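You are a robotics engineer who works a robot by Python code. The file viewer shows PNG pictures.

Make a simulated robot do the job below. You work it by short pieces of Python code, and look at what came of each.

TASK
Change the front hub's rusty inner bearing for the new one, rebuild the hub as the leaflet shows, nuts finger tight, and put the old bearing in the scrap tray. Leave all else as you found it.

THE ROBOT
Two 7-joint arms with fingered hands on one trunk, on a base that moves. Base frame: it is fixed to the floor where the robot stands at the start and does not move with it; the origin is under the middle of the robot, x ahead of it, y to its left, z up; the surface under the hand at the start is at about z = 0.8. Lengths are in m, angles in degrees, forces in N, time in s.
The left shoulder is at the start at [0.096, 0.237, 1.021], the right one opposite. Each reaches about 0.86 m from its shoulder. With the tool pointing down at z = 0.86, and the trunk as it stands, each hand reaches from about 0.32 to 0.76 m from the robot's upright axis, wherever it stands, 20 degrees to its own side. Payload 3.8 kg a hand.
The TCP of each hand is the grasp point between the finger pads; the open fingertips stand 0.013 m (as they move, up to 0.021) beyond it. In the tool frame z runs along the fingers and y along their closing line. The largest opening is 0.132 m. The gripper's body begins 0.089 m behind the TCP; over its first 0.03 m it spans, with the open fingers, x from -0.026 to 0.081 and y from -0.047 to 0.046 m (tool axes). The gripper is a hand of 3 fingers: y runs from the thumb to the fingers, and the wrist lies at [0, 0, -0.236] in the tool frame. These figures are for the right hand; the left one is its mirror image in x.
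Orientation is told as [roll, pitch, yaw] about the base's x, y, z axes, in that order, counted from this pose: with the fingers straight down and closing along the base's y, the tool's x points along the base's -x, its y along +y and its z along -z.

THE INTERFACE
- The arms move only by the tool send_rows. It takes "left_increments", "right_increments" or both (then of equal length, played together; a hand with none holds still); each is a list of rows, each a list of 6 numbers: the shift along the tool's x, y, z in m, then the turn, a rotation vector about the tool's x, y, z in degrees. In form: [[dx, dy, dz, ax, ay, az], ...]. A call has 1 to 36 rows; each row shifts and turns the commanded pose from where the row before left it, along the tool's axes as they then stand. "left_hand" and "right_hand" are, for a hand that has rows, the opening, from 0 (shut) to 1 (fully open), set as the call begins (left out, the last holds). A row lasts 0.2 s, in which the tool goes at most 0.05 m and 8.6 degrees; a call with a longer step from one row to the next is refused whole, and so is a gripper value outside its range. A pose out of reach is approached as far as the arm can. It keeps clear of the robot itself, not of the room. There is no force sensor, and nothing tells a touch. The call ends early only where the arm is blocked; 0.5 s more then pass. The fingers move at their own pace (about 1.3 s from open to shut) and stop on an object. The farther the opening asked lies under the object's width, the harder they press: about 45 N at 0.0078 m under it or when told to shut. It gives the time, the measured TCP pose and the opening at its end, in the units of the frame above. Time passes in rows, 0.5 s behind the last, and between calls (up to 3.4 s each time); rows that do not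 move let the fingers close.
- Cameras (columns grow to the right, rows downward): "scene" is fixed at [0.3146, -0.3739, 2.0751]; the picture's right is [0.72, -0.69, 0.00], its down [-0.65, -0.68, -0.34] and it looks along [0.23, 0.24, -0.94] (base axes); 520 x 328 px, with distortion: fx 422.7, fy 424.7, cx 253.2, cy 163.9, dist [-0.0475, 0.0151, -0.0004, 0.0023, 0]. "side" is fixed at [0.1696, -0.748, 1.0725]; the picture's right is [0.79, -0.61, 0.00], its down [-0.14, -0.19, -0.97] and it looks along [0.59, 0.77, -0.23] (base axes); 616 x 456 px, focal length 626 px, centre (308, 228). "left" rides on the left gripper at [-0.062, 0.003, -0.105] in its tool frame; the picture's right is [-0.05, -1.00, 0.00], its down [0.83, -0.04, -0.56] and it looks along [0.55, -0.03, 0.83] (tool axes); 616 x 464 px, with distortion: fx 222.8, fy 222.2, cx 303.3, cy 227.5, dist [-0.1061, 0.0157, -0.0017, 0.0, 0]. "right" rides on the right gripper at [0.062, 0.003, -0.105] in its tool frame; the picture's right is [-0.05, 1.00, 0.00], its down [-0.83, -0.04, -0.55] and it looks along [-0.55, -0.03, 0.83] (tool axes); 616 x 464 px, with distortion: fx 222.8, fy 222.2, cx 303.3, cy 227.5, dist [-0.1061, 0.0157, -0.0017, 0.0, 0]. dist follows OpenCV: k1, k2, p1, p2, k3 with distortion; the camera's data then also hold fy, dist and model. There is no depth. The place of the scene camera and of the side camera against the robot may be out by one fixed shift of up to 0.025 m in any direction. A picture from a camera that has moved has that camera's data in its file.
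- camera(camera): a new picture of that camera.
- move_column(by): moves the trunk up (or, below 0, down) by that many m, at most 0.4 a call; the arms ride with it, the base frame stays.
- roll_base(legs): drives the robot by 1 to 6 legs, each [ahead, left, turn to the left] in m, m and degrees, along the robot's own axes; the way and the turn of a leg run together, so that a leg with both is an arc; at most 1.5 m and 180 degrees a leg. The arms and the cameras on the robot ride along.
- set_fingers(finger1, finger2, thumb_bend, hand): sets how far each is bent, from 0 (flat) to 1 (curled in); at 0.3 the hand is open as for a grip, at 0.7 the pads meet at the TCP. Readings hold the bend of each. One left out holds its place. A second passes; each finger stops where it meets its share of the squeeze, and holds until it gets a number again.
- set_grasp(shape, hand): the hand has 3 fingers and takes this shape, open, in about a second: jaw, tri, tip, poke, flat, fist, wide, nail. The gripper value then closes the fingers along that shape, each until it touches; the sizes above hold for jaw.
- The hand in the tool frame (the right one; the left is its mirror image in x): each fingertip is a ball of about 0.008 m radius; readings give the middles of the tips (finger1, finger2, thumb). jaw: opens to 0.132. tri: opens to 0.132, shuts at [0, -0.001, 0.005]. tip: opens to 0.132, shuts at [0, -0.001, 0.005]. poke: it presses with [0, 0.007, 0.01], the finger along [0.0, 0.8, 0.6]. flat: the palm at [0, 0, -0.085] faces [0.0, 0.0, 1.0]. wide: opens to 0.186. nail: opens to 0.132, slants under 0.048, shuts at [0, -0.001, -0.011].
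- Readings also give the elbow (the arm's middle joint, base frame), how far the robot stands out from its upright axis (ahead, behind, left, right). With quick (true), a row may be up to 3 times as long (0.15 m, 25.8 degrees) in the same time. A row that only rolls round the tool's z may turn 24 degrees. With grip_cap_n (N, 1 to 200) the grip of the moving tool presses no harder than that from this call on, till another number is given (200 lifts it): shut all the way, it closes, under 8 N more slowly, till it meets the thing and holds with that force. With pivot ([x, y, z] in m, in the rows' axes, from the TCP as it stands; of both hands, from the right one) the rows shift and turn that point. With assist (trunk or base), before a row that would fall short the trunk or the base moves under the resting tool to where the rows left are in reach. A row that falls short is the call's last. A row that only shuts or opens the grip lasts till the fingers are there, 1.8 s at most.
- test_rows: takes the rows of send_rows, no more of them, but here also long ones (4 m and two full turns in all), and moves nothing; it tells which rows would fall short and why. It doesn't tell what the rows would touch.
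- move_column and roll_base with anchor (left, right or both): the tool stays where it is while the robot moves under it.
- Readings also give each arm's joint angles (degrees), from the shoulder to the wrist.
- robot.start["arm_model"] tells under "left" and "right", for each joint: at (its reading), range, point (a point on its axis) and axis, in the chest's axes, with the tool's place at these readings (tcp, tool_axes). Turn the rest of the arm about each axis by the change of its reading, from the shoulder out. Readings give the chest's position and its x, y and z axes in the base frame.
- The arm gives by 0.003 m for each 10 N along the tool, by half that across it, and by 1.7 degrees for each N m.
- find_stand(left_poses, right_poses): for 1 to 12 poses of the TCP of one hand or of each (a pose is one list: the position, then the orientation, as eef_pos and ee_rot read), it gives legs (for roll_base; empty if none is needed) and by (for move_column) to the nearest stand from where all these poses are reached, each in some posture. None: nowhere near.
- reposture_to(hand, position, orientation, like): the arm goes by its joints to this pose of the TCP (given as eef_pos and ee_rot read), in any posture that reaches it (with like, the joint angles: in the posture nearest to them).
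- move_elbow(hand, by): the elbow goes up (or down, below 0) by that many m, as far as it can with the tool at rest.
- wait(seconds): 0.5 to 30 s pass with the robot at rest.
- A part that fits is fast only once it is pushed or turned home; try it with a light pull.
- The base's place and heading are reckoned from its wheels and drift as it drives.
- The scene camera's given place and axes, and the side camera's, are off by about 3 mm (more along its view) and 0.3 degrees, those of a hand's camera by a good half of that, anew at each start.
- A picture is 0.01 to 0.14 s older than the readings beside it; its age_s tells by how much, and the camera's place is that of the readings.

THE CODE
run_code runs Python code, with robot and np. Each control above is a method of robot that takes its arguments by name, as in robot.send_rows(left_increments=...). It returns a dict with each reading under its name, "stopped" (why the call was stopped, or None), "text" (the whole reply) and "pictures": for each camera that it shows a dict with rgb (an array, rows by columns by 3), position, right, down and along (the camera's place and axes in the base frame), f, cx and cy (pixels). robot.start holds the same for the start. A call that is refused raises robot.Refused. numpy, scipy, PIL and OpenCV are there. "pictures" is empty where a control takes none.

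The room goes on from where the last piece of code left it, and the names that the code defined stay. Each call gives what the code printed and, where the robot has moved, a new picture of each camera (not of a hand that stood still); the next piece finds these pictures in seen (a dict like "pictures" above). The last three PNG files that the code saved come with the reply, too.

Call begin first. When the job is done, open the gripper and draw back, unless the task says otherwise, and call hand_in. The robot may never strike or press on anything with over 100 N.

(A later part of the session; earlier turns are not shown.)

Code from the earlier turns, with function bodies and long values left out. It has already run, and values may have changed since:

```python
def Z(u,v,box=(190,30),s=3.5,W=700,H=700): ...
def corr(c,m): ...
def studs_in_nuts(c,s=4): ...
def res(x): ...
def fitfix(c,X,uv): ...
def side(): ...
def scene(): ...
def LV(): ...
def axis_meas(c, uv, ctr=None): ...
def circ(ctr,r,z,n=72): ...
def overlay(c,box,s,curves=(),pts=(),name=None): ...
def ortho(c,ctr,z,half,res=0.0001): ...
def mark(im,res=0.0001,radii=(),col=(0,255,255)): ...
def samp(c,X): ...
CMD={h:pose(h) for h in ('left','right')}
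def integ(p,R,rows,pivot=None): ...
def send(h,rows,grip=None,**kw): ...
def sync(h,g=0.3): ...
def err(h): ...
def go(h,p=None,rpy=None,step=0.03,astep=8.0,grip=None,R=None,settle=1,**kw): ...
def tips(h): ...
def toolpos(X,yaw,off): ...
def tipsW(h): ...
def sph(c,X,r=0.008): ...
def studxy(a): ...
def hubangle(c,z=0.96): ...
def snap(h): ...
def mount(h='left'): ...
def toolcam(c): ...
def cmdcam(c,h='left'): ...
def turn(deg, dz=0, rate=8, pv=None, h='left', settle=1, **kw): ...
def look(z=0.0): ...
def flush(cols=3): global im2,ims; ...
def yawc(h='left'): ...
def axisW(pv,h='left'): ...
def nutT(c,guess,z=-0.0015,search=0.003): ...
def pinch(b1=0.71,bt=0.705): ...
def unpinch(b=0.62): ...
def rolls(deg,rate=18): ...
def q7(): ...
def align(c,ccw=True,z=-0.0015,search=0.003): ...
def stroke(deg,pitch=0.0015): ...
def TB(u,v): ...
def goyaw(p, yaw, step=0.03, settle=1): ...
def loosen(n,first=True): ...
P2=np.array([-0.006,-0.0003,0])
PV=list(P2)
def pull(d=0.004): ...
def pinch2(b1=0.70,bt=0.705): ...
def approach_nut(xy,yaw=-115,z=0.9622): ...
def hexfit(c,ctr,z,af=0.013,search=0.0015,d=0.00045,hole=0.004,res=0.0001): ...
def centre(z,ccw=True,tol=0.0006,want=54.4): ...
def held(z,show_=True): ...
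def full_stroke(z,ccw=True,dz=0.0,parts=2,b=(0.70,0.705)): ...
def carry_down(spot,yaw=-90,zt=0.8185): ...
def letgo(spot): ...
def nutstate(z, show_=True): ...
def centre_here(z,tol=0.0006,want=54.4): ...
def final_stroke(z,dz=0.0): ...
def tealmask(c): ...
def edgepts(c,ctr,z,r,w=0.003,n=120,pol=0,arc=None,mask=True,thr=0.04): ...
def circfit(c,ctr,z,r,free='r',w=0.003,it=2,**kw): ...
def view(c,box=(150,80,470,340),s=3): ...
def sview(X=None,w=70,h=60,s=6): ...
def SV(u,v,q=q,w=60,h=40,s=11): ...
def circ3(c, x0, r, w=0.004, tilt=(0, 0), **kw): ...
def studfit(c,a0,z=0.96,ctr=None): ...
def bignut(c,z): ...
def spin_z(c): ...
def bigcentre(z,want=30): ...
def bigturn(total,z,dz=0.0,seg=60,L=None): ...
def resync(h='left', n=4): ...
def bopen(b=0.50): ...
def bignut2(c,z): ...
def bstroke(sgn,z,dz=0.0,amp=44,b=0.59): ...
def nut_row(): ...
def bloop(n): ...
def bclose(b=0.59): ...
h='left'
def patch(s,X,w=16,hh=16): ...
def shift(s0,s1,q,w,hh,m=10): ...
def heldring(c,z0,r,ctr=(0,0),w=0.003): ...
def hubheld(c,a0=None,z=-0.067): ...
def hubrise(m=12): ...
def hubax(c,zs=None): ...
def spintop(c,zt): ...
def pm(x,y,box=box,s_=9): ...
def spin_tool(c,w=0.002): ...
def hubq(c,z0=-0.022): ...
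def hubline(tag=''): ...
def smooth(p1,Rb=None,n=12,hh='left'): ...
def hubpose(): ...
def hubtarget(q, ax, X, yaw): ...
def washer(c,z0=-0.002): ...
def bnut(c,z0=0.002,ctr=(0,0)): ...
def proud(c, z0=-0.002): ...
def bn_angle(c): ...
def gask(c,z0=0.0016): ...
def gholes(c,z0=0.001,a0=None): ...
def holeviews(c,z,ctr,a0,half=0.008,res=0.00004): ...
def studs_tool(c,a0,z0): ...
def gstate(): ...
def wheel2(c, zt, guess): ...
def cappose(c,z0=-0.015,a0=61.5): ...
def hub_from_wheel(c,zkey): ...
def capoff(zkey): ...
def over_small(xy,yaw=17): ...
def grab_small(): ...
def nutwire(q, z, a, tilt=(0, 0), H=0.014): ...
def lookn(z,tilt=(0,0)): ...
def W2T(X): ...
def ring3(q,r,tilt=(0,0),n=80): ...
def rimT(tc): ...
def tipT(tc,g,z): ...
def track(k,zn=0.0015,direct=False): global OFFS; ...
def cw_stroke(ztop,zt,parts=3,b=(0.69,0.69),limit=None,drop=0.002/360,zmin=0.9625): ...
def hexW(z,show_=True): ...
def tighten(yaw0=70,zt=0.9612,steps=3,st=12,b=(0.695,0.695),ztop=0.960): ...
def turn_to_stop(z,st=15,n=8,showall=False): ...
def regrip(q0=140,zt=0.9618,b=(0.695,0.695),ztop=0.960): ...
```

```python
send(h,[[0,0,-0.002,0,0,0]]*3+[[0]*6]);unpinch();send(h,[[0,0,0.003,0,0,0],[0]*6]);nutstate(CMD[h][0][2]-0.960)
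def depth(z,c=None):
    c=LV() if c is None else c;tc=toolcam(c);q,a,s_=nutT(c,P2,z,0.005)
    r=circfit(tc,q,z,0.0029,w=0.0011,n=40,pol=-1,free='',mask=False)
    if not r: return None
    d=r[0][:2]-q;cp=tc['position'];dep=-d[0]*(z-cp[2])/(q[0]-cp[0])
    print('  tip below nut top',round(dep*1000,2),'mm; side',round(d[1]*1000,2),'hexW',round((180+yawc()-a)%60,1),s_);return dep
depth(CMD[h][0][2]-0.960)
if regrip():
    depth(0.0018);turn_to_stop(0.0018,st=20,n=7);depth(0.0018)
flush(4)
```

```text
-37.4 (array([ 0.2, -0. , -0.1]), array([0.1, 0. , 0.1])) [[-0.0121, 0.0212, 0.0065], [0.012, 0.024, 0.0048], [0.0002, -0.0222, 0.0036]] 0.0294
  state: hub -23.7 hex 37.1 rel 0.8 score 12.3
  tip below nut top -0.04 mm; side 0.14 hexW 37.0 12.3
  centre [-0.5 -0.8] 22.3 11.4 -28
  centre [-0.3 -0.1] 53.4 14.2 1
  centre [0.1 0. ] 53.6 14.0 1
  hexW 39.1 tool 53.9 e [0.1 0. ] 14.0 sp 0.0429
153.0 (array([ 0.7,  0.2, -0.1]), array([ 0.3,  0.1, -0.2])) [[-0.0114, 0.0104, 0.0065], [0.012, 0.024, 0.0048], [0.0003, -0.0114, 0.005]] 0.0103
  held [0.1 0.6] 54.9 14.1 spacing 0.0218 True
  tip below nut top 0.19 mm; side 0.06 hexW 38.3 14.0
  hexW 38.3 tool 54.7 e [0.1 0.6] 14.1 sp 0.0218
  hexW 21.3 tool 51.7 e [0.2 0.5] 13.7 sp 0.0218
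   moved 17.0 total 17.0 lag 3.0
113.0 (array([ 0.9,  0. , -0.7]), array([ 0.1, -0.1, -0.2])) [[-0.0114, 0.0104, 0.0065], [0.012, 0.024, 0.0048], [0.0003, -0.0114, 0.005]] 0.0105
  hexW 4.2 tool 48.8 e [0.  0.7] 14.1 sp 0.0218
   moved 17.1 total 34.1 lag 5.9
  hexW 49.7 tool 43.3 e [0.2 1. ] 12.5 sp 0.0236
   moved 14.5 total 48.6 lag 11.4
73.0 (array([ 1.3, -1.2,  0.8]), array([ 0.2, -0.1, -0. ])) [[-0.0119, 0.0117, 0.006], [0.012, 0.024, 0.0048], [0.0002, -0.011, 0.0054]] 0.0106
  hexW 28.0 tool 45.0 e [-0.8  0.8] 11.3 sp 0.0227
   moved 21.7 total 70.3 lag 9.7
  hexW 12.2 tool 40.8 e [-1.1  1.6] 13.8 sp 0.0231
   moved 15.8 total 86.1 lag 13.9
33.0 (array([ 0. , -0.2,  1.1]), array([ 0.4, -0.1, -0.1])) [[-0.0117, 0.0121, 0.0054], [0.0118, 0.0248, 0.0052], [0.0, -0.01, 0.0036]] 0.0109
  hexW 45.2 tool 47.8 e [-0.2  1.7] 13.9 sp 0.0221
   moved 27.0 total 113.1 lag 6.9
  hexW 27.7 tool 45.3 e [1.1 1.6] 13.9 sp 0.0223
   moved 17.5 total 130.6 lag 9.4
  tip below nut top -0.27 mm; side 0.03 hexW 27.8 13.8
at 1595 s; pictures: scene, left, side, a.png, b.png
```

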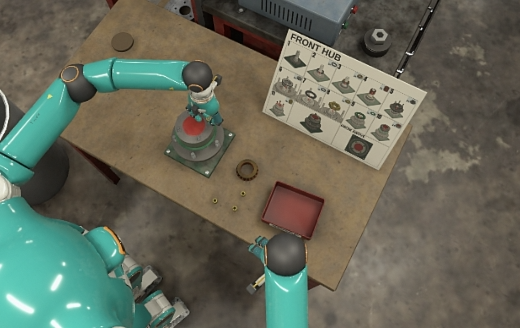

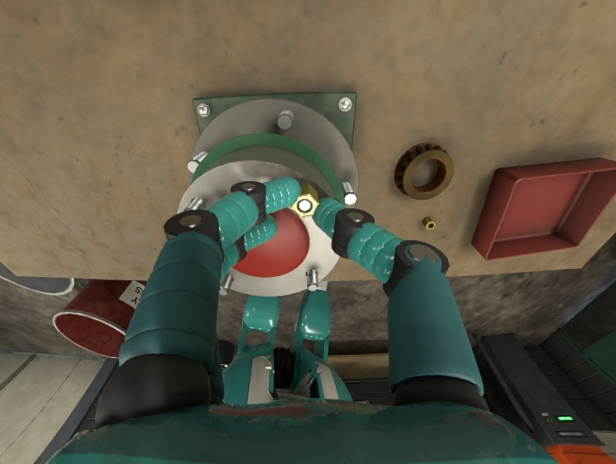

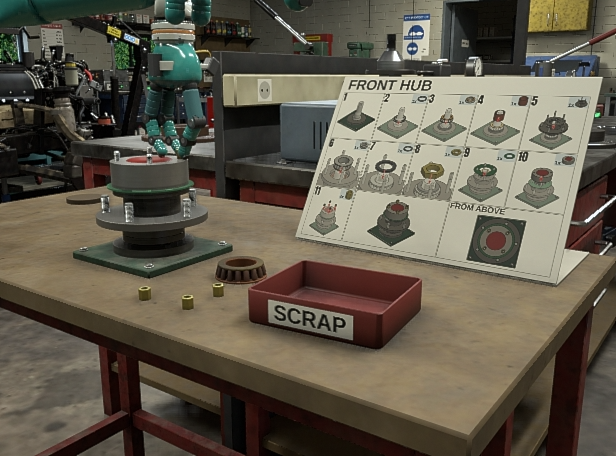

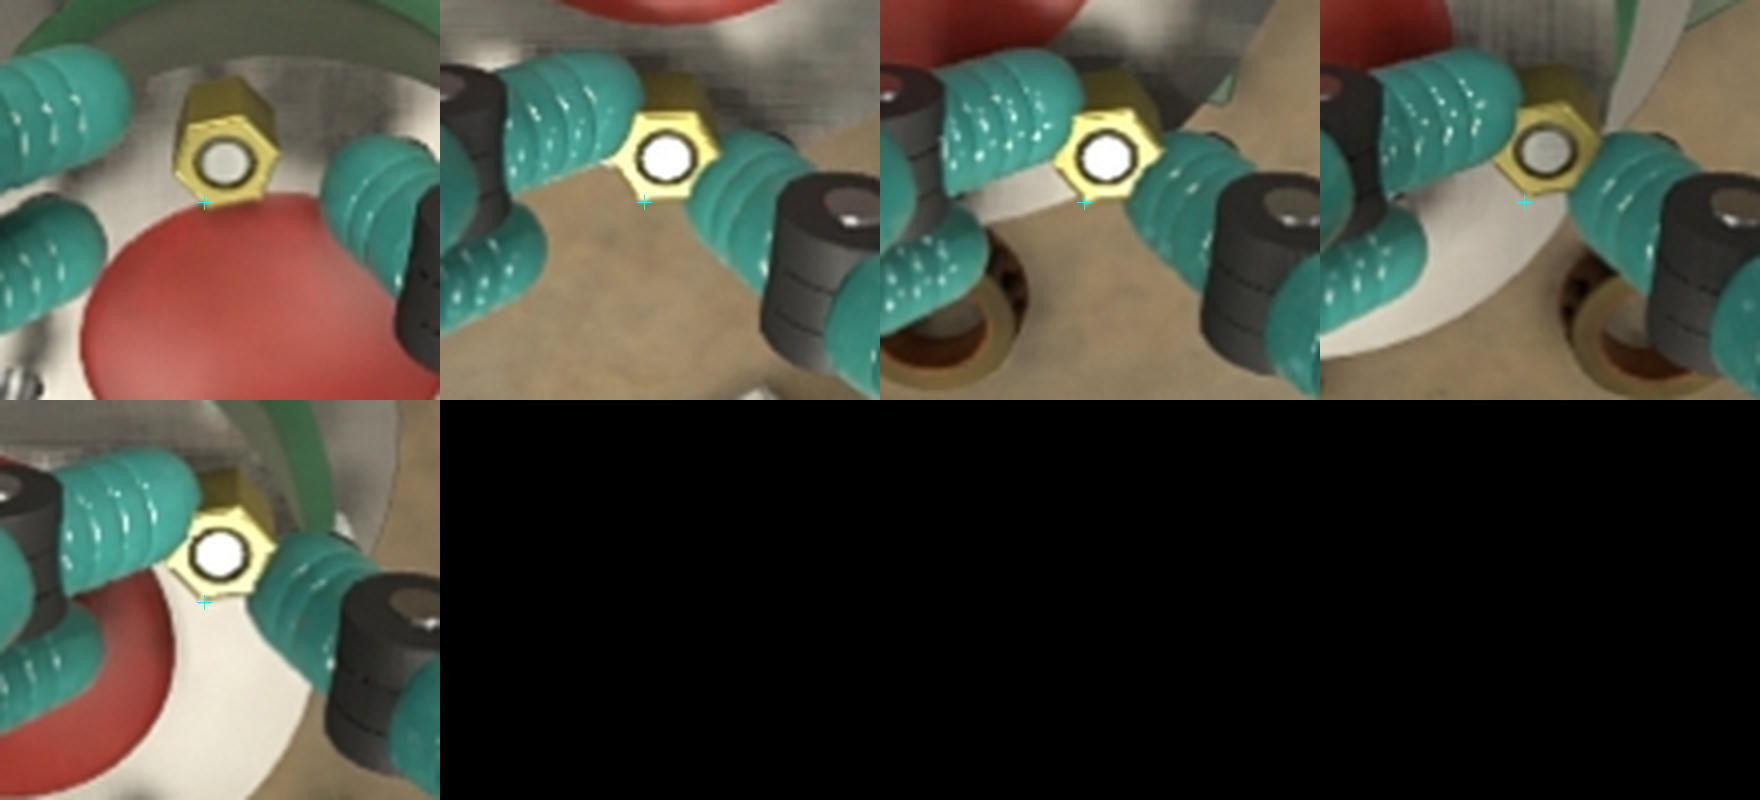

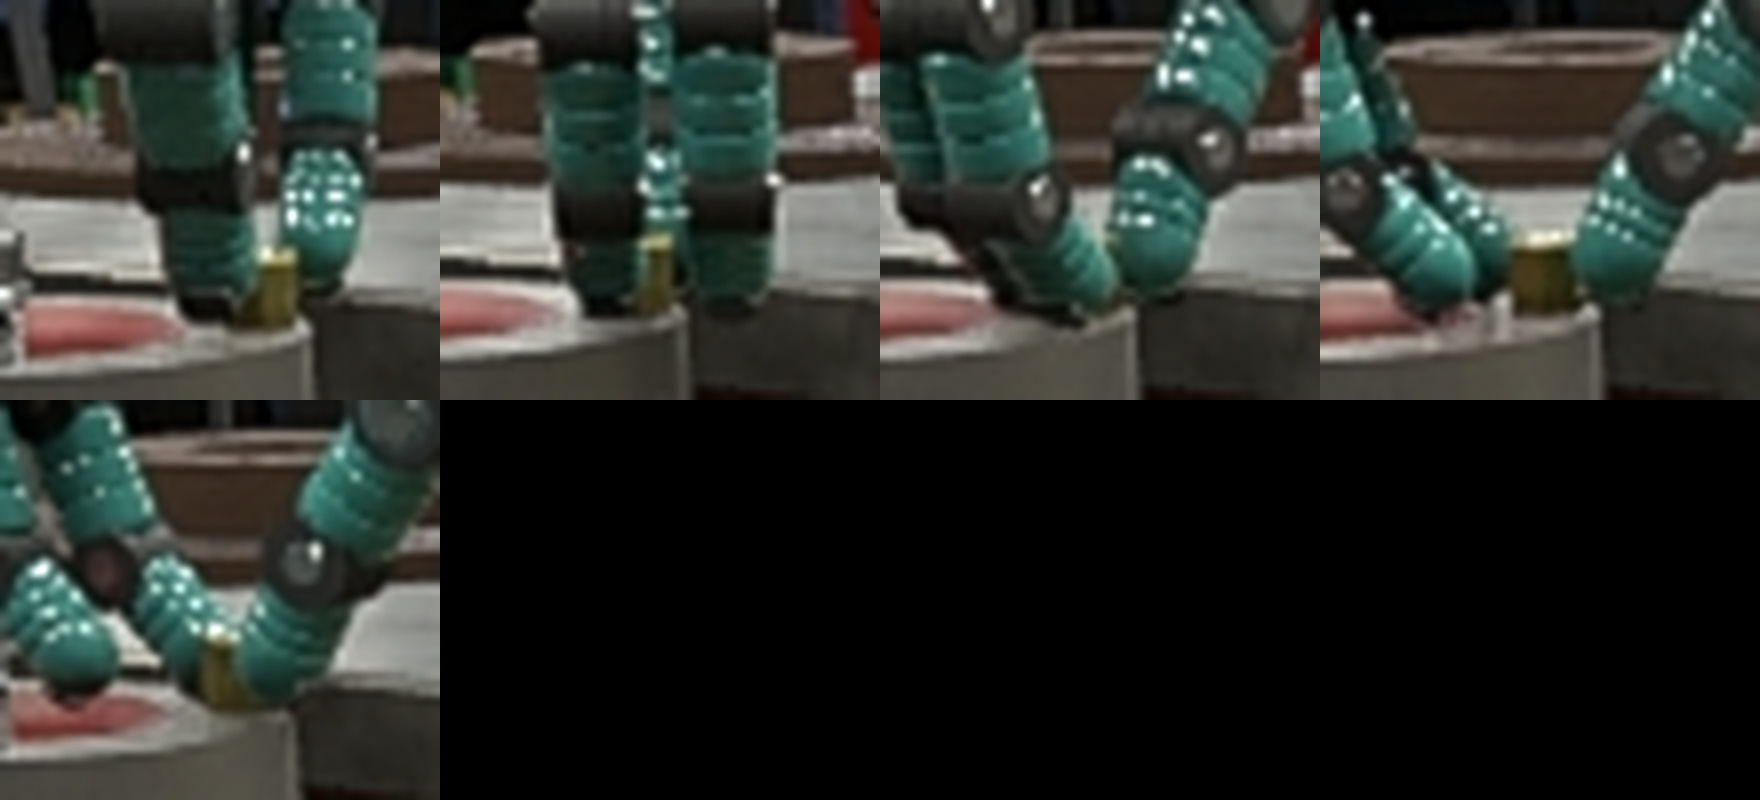

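```python
if regrip(ztop=0.9597,zt=0.9614):
    depth(0.0017);turn_to_stop(0.0017,st=20,n=8);depth(0.0017)
flush(4)
```

```text
centre [ 0.5 -1.2] 33.3 11.8 21
  centre [-0.4 -0.7] 53.6 10.1 1
  centre [-0.3  0.9] 53.6 9.5 1
  hexW 28.0 tool 53.6 e [0.6 0.4] 9.8 sp 0.0443
-158.4 (array([ 0.2, -0.1, -1.8]), array([-0. ,  0. , -0.3])) [[-0.0121, 0.0096, 0.0056], [0.0121, 0.0248, 0.0057], [-0.0001, -0.0127, 0.0024]] 0.0103
  held [ 0.7 -0.3] 55.6 9.2 spacing 0.0223 True
  tip below nut top 0.13 mm; side -0.32 hexW 26.9 9.2
  hexW 26.7 tool 54.9 e [ 0.7 -0.3] 9.2 sp 0.0223
  hexW 6.3 tool 55.3 e [ 0.5 -0.5] 11.4 sp 0.0223
   moved 20.4 total 20.4 lag -0.4
161.6 (array([1.2, 0.1, 1.3]), array([ 0.1, -0. , -0.2])) [[-0.0121, 0.0096, 0.0056], [0.0121, 0.0248, 0.0057], [-0.0001, -0.0127, 0.0024]] 0.0104
  hexW 46.6 tool 55.0 e [ 0.3 -0.3] 14.0 sp 0.0223
   moved 19.7 total 40.1 lag -0.1
  hexW 28.0 tool 53.6 e [ 0.3 -0.2] 14.3 sp 0.0223
   moved 18.6 total 58.7 lag 1.3
121.6 (array([ 0. , -1.9,  0.2]), array([ 0.1, -0.3, -0.2])) [[-0.0114, 0.0117, 0.0066], [0.0121, 0.0248, 0.0057], [-0.0001, -0.0127, 0.0024]] 0.0104
  hexW 8.6 tool 53.0 e [ 0.2 -0.1] 13.9 sp 0.0244
   moved 19.4 total 78.1 lag 1.9
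  hexW 48.3 tool 53.3 e [0.3 0.1] 13.0 sp 0.0244
   moved 20.3 total 98.4 lag 1.6
81.6 (array([ 1.1, -0.3, -0.4]), array([ 0.1,  0.2, -0.2])) [[-0.0114, 0.0117, 0.0066], [0.0121, 0.0248, 0.0057], [-0.0001, -0.0127, 0.0024]] 0.0105
  hexW 27.7 tool 53.9 e [0.5 0.2] 11.2 sp 0.0244
   moved 20.6 total 119.0 lag 1.0
  hexW 11.5 tool 50.1 e [-0.6  0.7] 13.2 sp 0.0226
   moved 16.2 total 135.2 lag 4.8
41.6 (array([ 0.1, -0.7,  1.1]), array([ 0.1,  0.1, -0.2])) [[-0.0119, 0.0105, 0.0069], [0.0121, 0.0248, 0.0057], [-0.0001, -0.0119, 0.0032]] 0.0112
  hexW 55.8 tool 45.8 e [-0.1  0.1] 13.8 sp 0.0224
   moved 15.7 total 150.9 lag 9.1
  tip below nut top -0.29 mm; side 0.14 hexW 55.9 13.8
at 1613 s; pictures: scene, left, side, a.png, b.png
```

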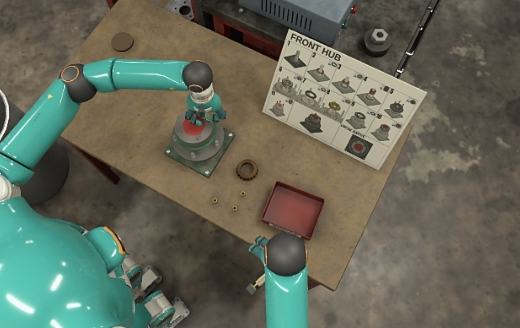

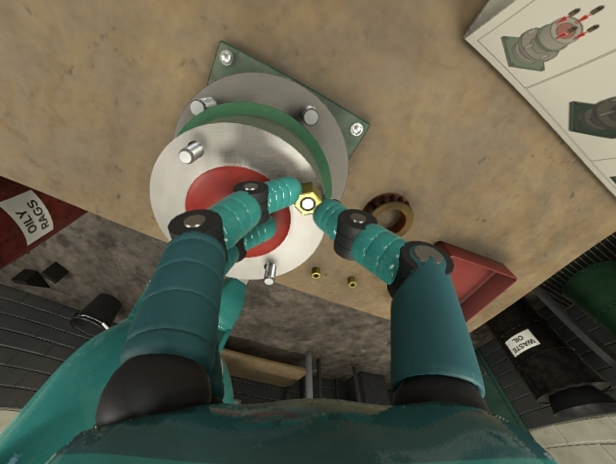

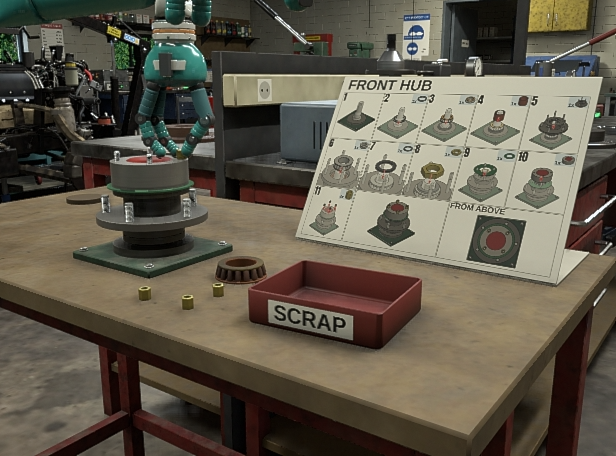

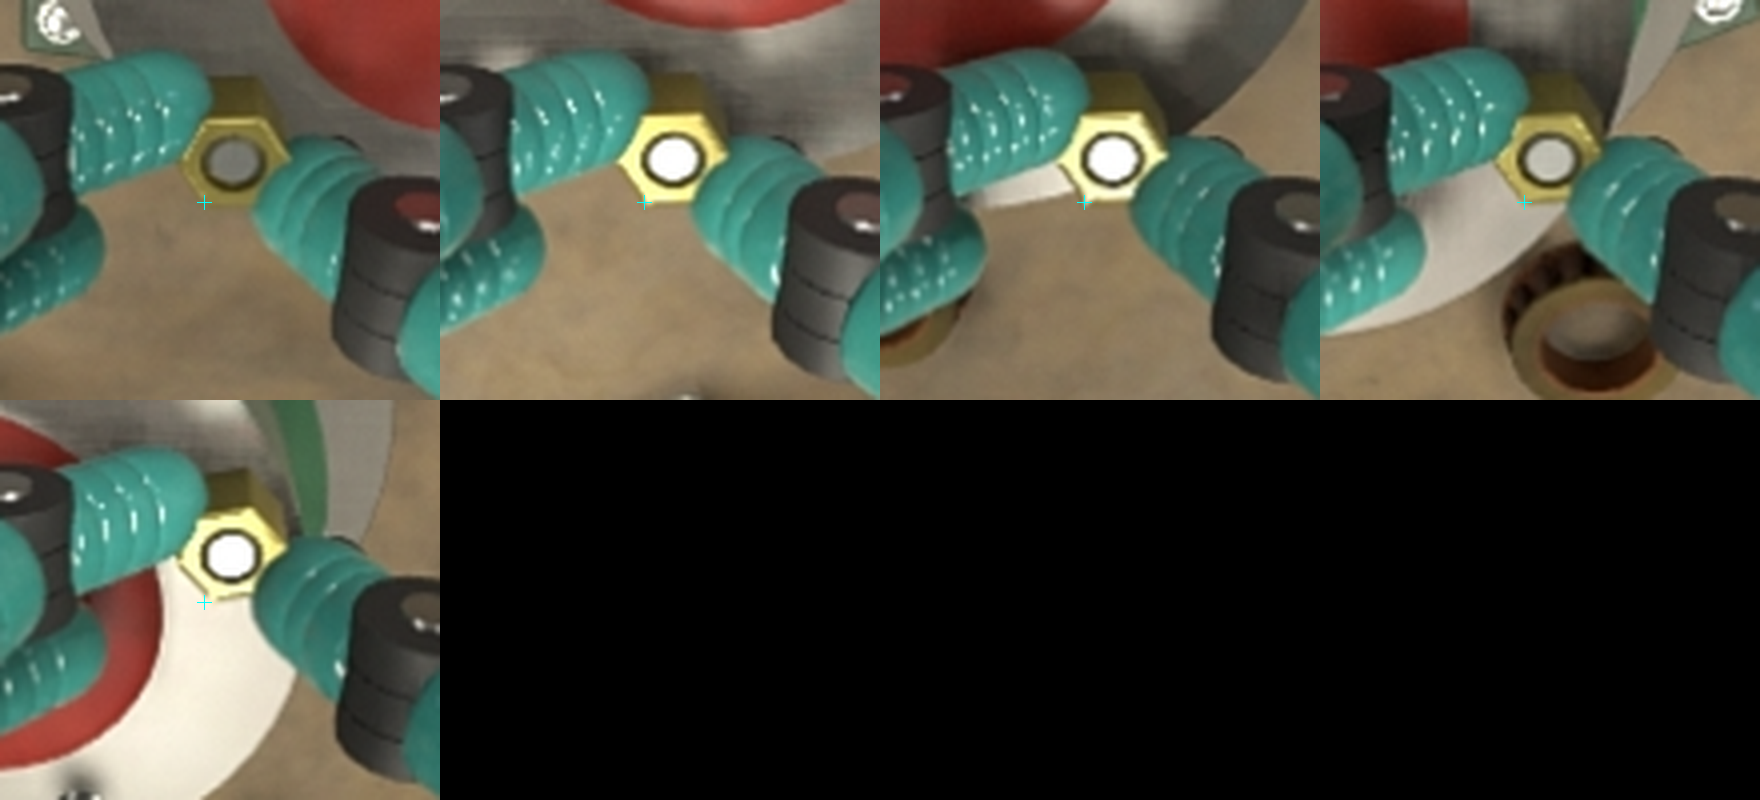

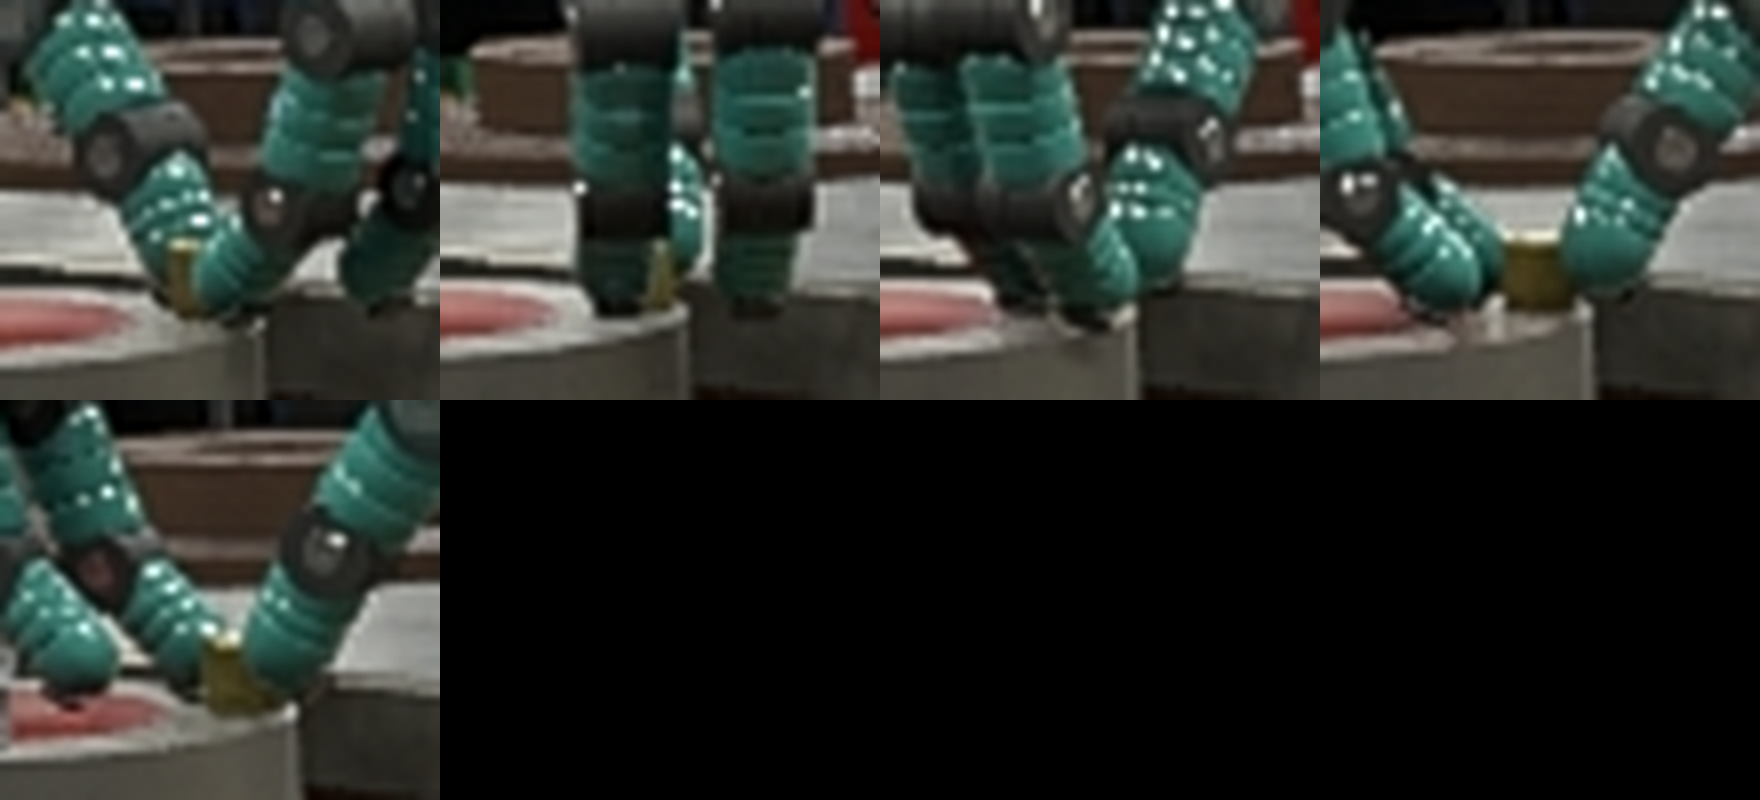

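```python
turn_to_stop(0.0017,st=10,n=4,showall=True);depth(0.0017)
flush(4)
```

```text
hexW 55.8 tool 45.8 e [-0.2  0.1] 13.8 sp 0.0224
31.6 (array([ 2.3, -1.5,  0.8]), array([-0.1, -0.1, -0.2])) [[-0.012, 0.0136, 0.006], [0.0114, 0.0238, 0.006], [0.0001, -0.0101, 0.0029]] 0.0117
  hexW 46.7 tool 44.9 e [-0.3  2.3] 13.5 sp 0.0237
   moved 9.1 total 9.1 lag 0.9
21.6 (array([ 1.1, -1.1,  1.9]), array([ 0.1,  0. , -0.4])) [[-0.0127, 0.0127, 0.006], [0.0114, 0.0238, 0.006], [0.0003, -0.0106, 0.0033]] 0.0116
  hexW 37.0 tool 44.6 e [-0.5  2. ] 13.0 sp 0.0233
   moved 9.7 total 18.8 lag 1.2
11.6 (array([ 0.7, -1.7,  1.5]), array([-0.1,  0.1, -0.2])) [[-0.0127, 0.0127, 0.006], [0.0114, 0.0238, 0.006], [0.0003, -0.0106, 0.0033]] 0.0117
  hexW 28.0 tool 43.6 e [-0.6  1.9] 13.0 sp 0.0233
   moved 9.0 total 27.8 lag 2.2
1.6 (array([ 0.4, -1.2,  0.9]), array([-0.1,  0.1, -0.4])) [[-0.0127, 0.0127, 0.006], [0.0114, 0.0238, 0.006], [0.0004, -0.0114, 0.0032]] 0.0118
  hexW 21.0 tool 40.6 e [-0.5  1.9] 13.2 sp 0.0241
   moved 7.0 total 34.8 lag 5.2
  tip below nut top -0.12 mm; side -0.27 hexW 21.1 13.3
at 1616 s; pictures: scene, left, side, a.png, b.png
```

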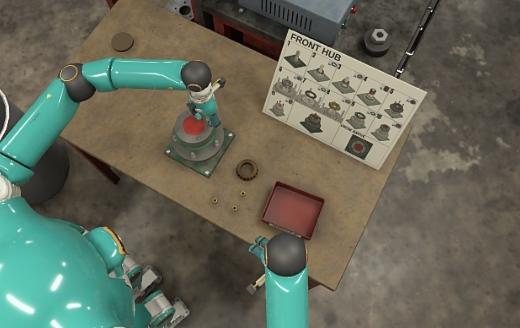

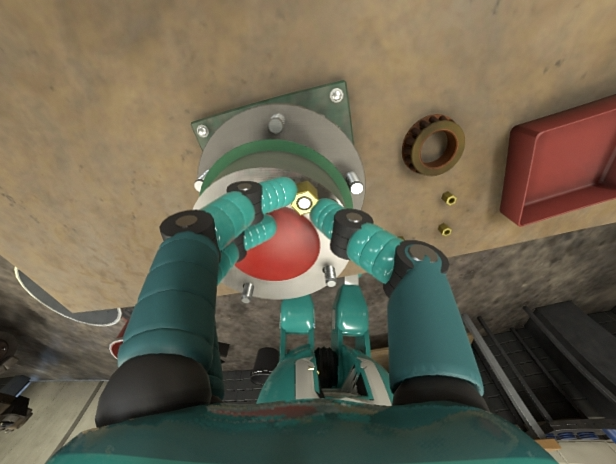

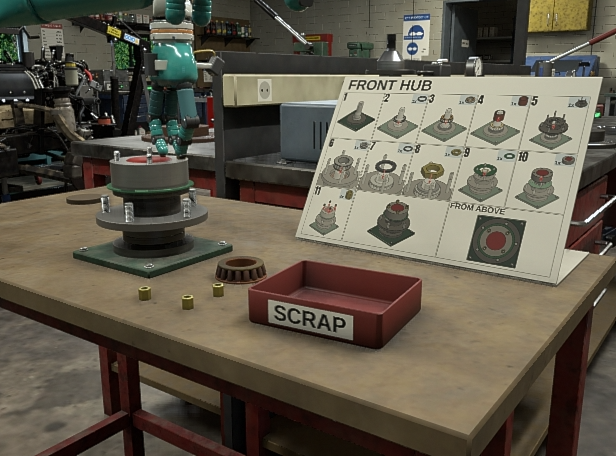

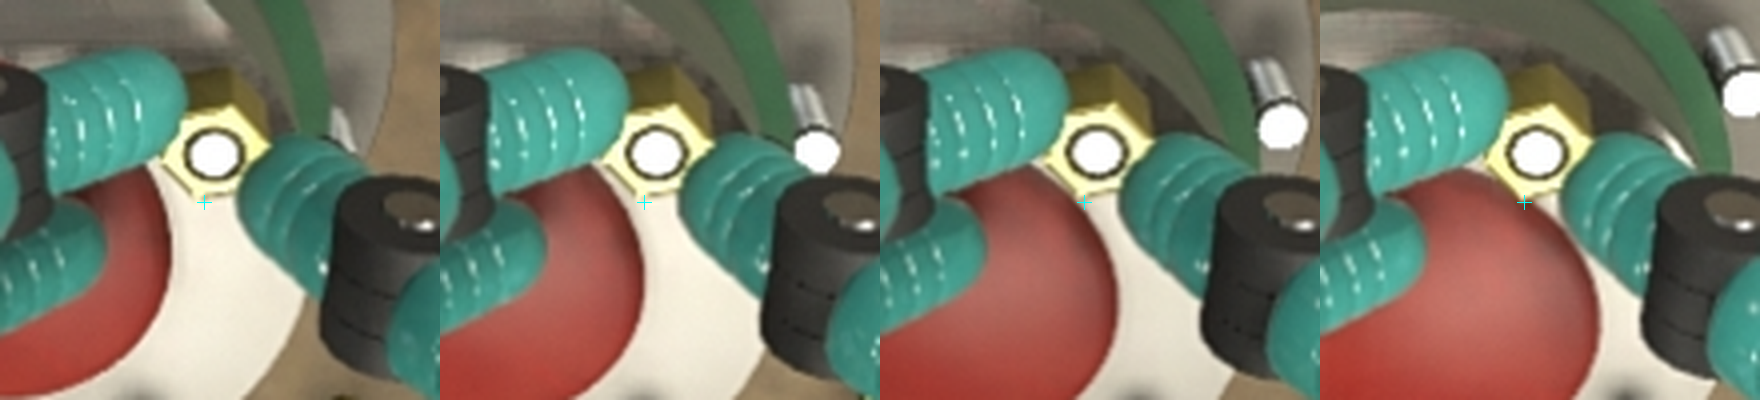

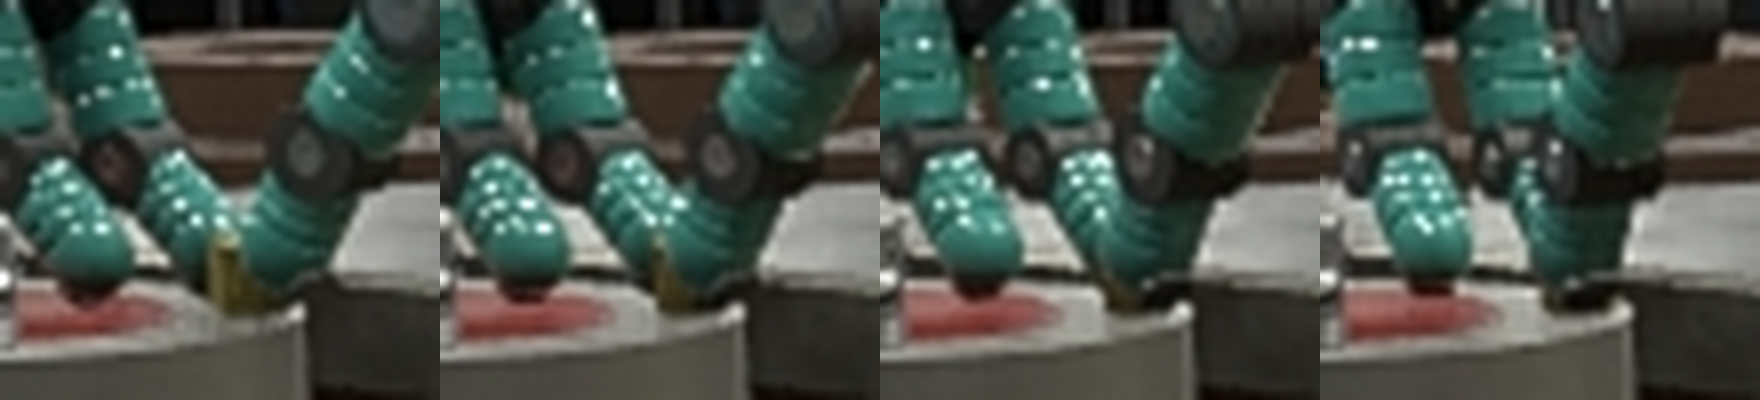

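```python
look();
for k in range(3):
    send(h,[[0,0,-0.0015,0,0,0],[0]*6]);c=look();depth(0.0017+0.0015*(k+1),c)
flush(4)
```

```text
1.6 (array([ 0.4, -1.2,  0.9]), array([-0.1,  0.1, -0.4])) [[-0.0127, 0.0127, 0.006], [0.0114, 0.0238, 0.006], [0.0004, -0.0114, 0.0032]] 0.0118
1.6 (array([ 0.3, -1.1, -0.1]), array([-0.1,  0.1, -0.4])) [[-0.0127, 0.0127, 0.006], [0.0114, 0.0238, 0.006], [0.0004, -0.0114, 0.0032]] 0.0118
  tip below nut top -0.05 mm; side -0.27 hexW 20.0 13.6
1.6 (array([-0.6, -1.3,  0.2]), array([-0.1,  0.2, -0.4])) [[-0.0127, 0.0127, 0.006], [0.0114, 0.0238, 0.006], [0.0004, -0.0114, 0.0032]] 0.0118
  tip below nut top 0.13 mm; side -0.36 hexW 20.0 13.1
1.6 (array([ 0.3, -1. , -0.5]), array([-0. ,  0.2, -0.2])) [[-0.0127, 0.0127, 0.006], [0.0114, 0.0238, 0.006], [0.0004, -0.0114, 0.0032]] 0.0118
  tip below nut top 0.07 mm; side -0.39 hexW 20.3 12.9
at 1617 s; pictures: scene, side, a.png, b.png
```

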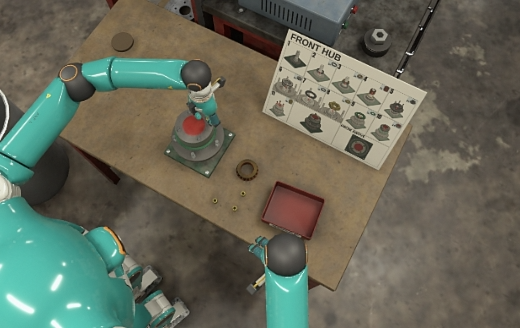

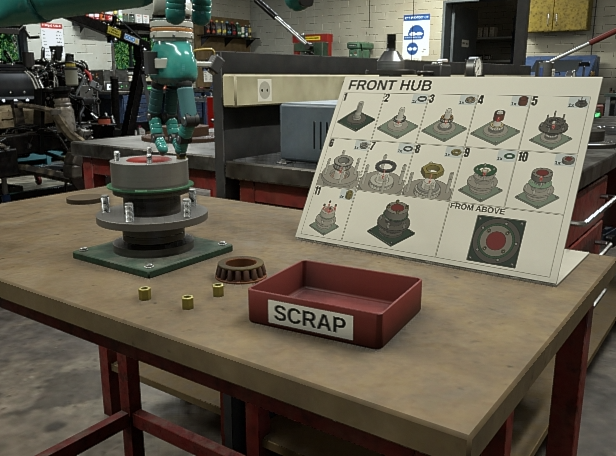

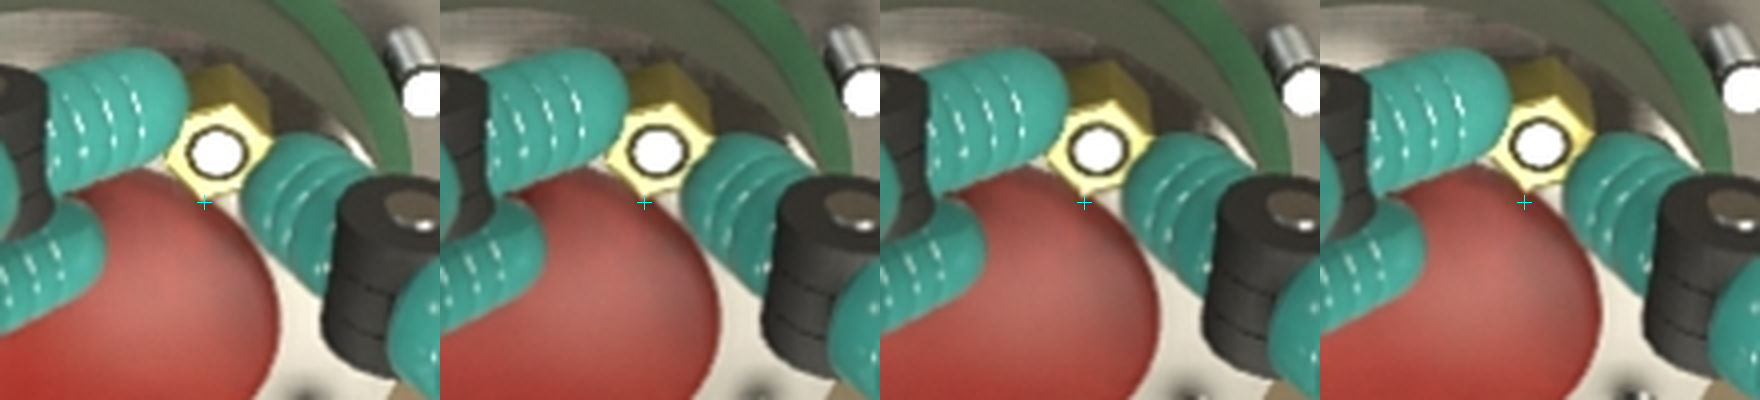

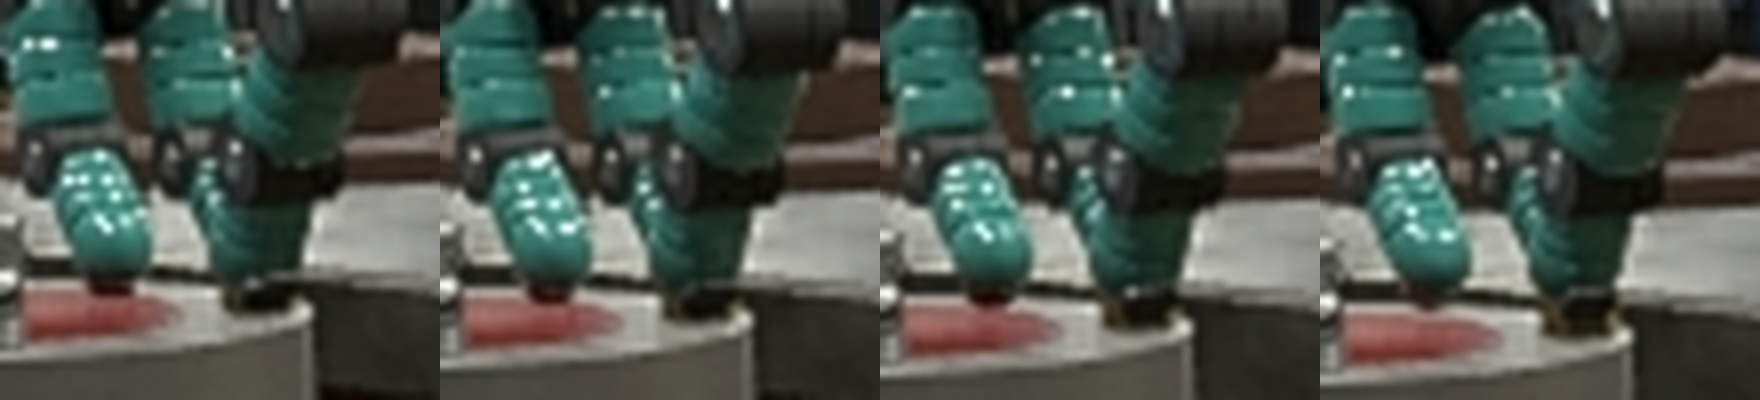

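```python
unpinch();p=CMD[h][0]
send(h,rolls(-140-q7())+[[0]*6],pivot=PV);centre(p[2]-0.96,True)
send(h,[[0,0,CMD[h][0][2]-0.9626,0,0,0],[0]*6],pivot=PV);centre_here(0.0026);depth(0.0026)
pinch2(0.695,0.695);c=look();depth(0.0026,c)
D_=min(165-q7(),300)
for k in range(6):
    send(h,rolls(D_/6)+[[0]*6],pivot=PV);c=look();print(round((k+1)*D_/6),end=' ');depth(0.002,c)
flush(4)
```

```text
centre [1.1 0.2] 1.8 11.3 -7
  centre [0.5 0.3] 55.3 10.7 -1
  centre [-0.   0.2] 54.7 11.3 0
  tip below nut top -0.38 mm; side 0.2 hexW 18.6 11.3
-106.7 (array([0.8, 0.4, 0.1]), array([ 0.2,  0. , -0.2])) [[-0.0121, 0.0111, 0.0048], [0.0114, 0.0238, 0.006], [-0.0006, -0.0107, 0.0048]] 0.0103
  tip below nut top -0.21 mm; side -0.15 hexW 19.2 9.6
-56.7 (array([-1.5,  0. , -0.6]), array([ 0.2,  0.1, -0.2])) [[-0.0117, 0.0108, 0.0047], [0.0114, 0.0238, 0.006], [-0.0006, -0.0121, 0.0037]] 0.0108
50   tip below nut top -0.12 mm; side 0.09 hexW 2.8 10.3
-6.7 (array([-0.4, -0.4,  0.7]), array([0.4, 0.1, 0.1])) [[-0.0117, 0.0108, 0.0047], [0.0114, 0.0238, 0.006], [-0.0006, -0.0121, 0.0037]] 0.0107
100   tip below nut top 0.14 mm; side 0.18 hexW 52.8 13.6
43.3 (array([ 0.2, -0.9, -0.3]), array([ 0.5, -0.1, -0.2])) [[-0.0117, 0.0108, 0.0047], [0.0114, 0.0238, 0.006], [-0.0006, -0.0121, 0.0037]] 0.0107
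150   tip below nut top -0.08 mm; side 0.15 hexW 41.3 13.0
93.3 (array([ 0.8, -2. ,  0. ]), array([-0. ,  0.2, -0. ])) [[-0.0117, 0.0108, 0.0047], [0.0114, 0.0238, 0.006], [-0.0006, -0.0121, 0.0037]] 0.0107
200   tip below nut top -0.38 mm; side 0.14 hexW 36.1 12.2
143.3 (array([ 1.7, -1.6,  1.5]), array([ 0.3,  0.2, -0.2])) [[-0.011, 0.0129, 0.008], [0.0114, 0.0238, 0.006], [0.0001, -0.0118, 0.0047]] 0.0113
250   tip below nut top 0.25 mm; side -0.2 hexW 26.8 15.0
-166.7 (array([ 0.8, -0.8, -0.3]), array([-0. ,  0. , -0.1])) [[-0.0121, 0.0117, 0.007], [0.0114, 0.0238, 0.006], [0.0, -0.0126, 0.0044]] 0.0108
300   tip below nut top 0.21 mm; side -0.06 hexW 12.0 10.5
at 1631 s; pictures: scene, left, side, a.png, b.png
```

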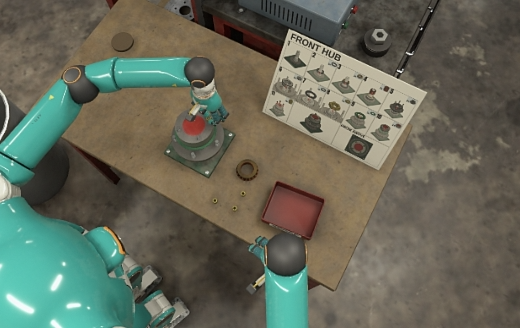

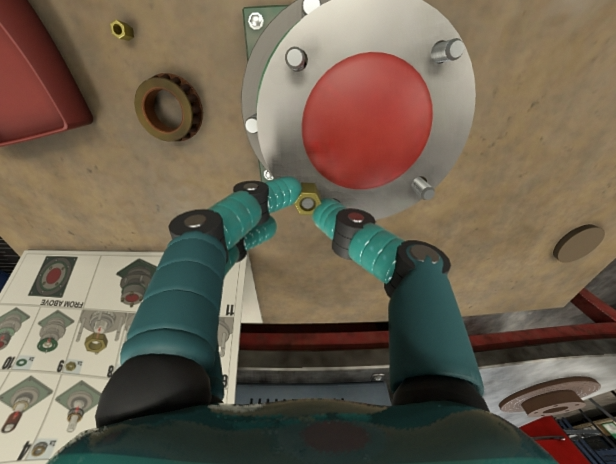

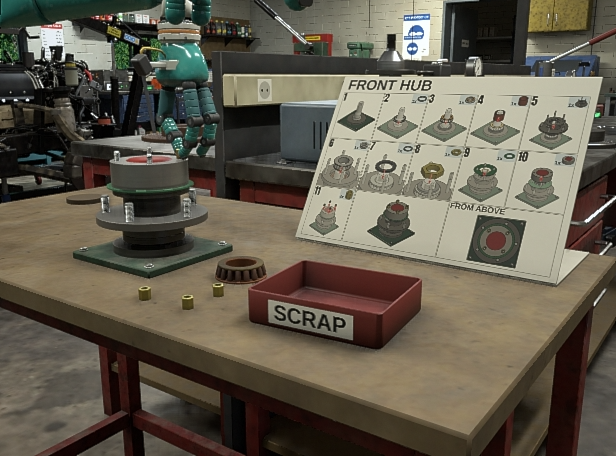

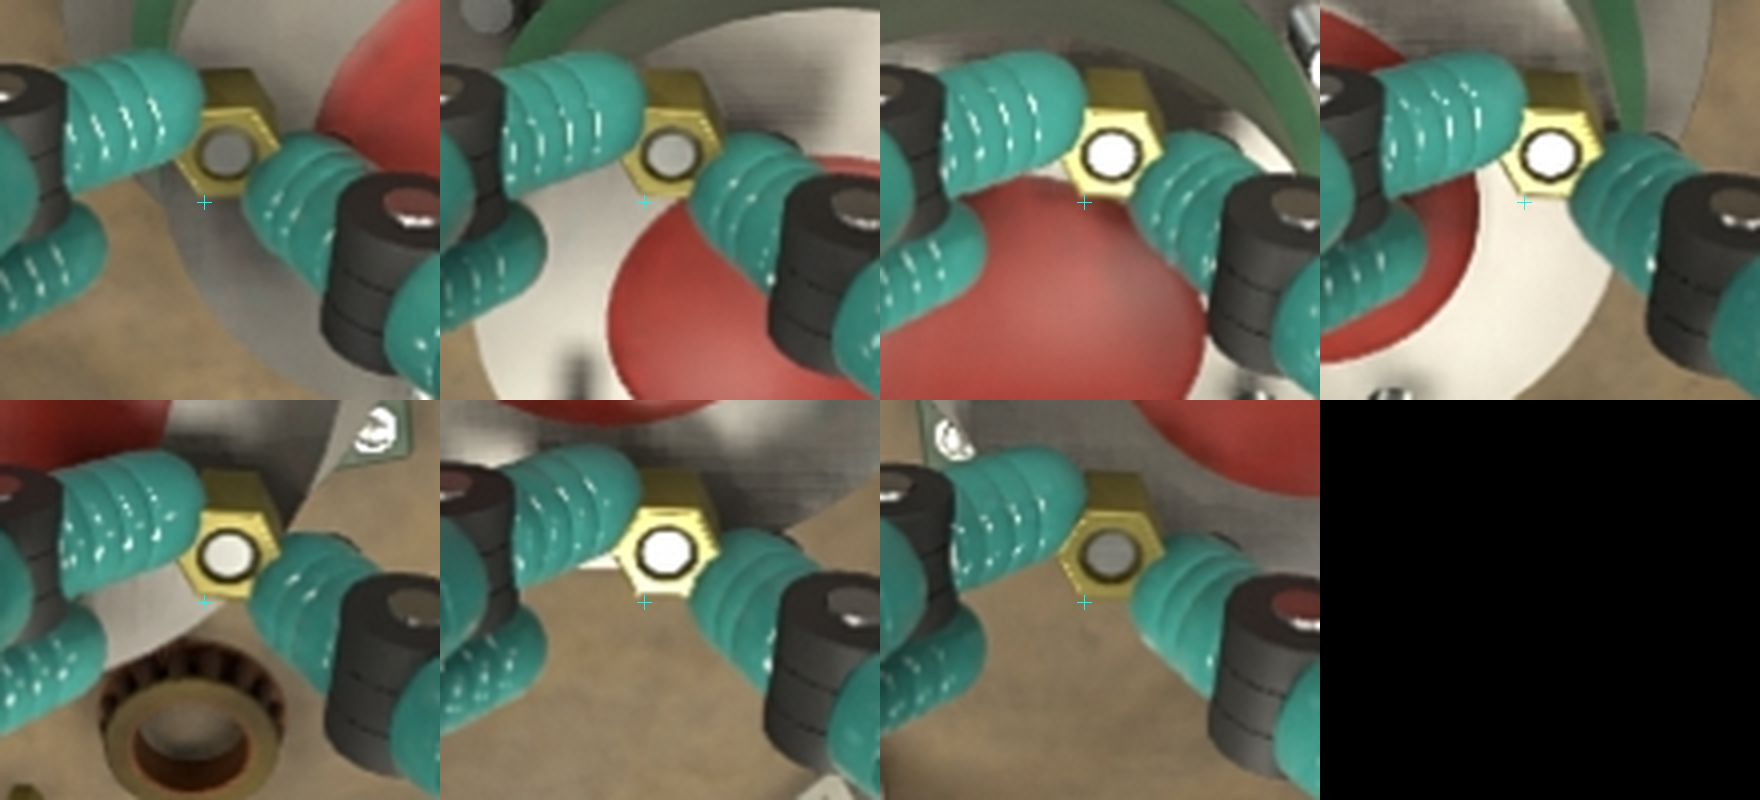

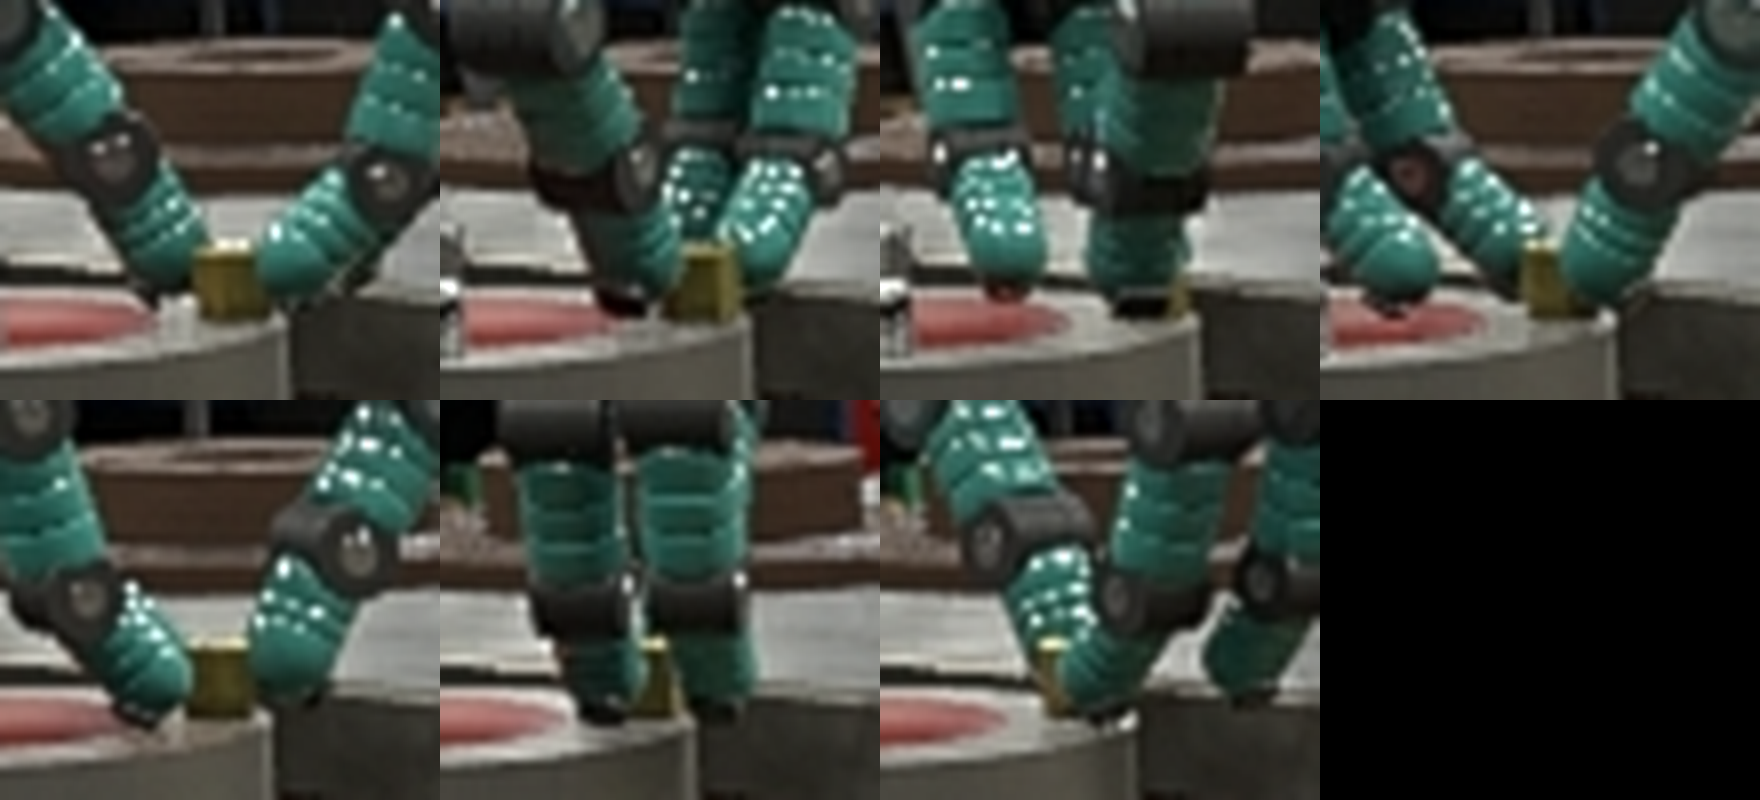

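```python
for k in range(4):
    send(h,[[0,0,-0.0004,0,0,12]]*2+[[0]*6],pivot=PV);c=look();print(k,end=' ');depth(0.0026+0.0004*(k+1),c)
flush(4)
```

```text
169.3 (array([ 0.5, -1.3, -0.8]), array([ 0.2, -0.2, -0.2])) [[-0.0121, 0.0117, 0.007], [0.0114, 0.0238, 0.006], [0.0, -0.0126, 0.0044]] 0.0109
0   tip below nut top 0.23 mm; side -0.24 hexW 53.7 13.8
145.3 (array([ 1.5, -1.1, -0.5]), array([ 0.2, -0.1, -0.3])) [[-0.0121, 0.0117, 0.007], [0.0114, 0.0238, 0.006], [0.0, -0.0126, 0.0044]] 0.011
1   tip below nut top 0.17 mm; side -0.25 hexW 32.0 14.4
121.3 (array([ 1.5, -1.6, -0.5]), array([-0.1, -0.1, -0.3])) [[-0.0121, 0.0117, 0.007], [0.0114, 0.0238, 0.006], [0.0, -0.0126, 0.0044]] 0.011
2   tip below nut top -0.2 mm; side 0.28 hexW 10.9 13.8
97.3 (array([ 0.3, -0.1, -1.2]), array([ 0.3,  0. , -0.3])) [[-0.0121, 0.0117, 0.007], [0.0114, 0.0238, 0.006], [0.0, -0.0126, 0.0044]] 0.0114
3   tip below nut top -0.22 mm; side 0.18 hexW 44.0 12.1
at 1634 s; pictures: scene, left, side, a.png, b.png
```

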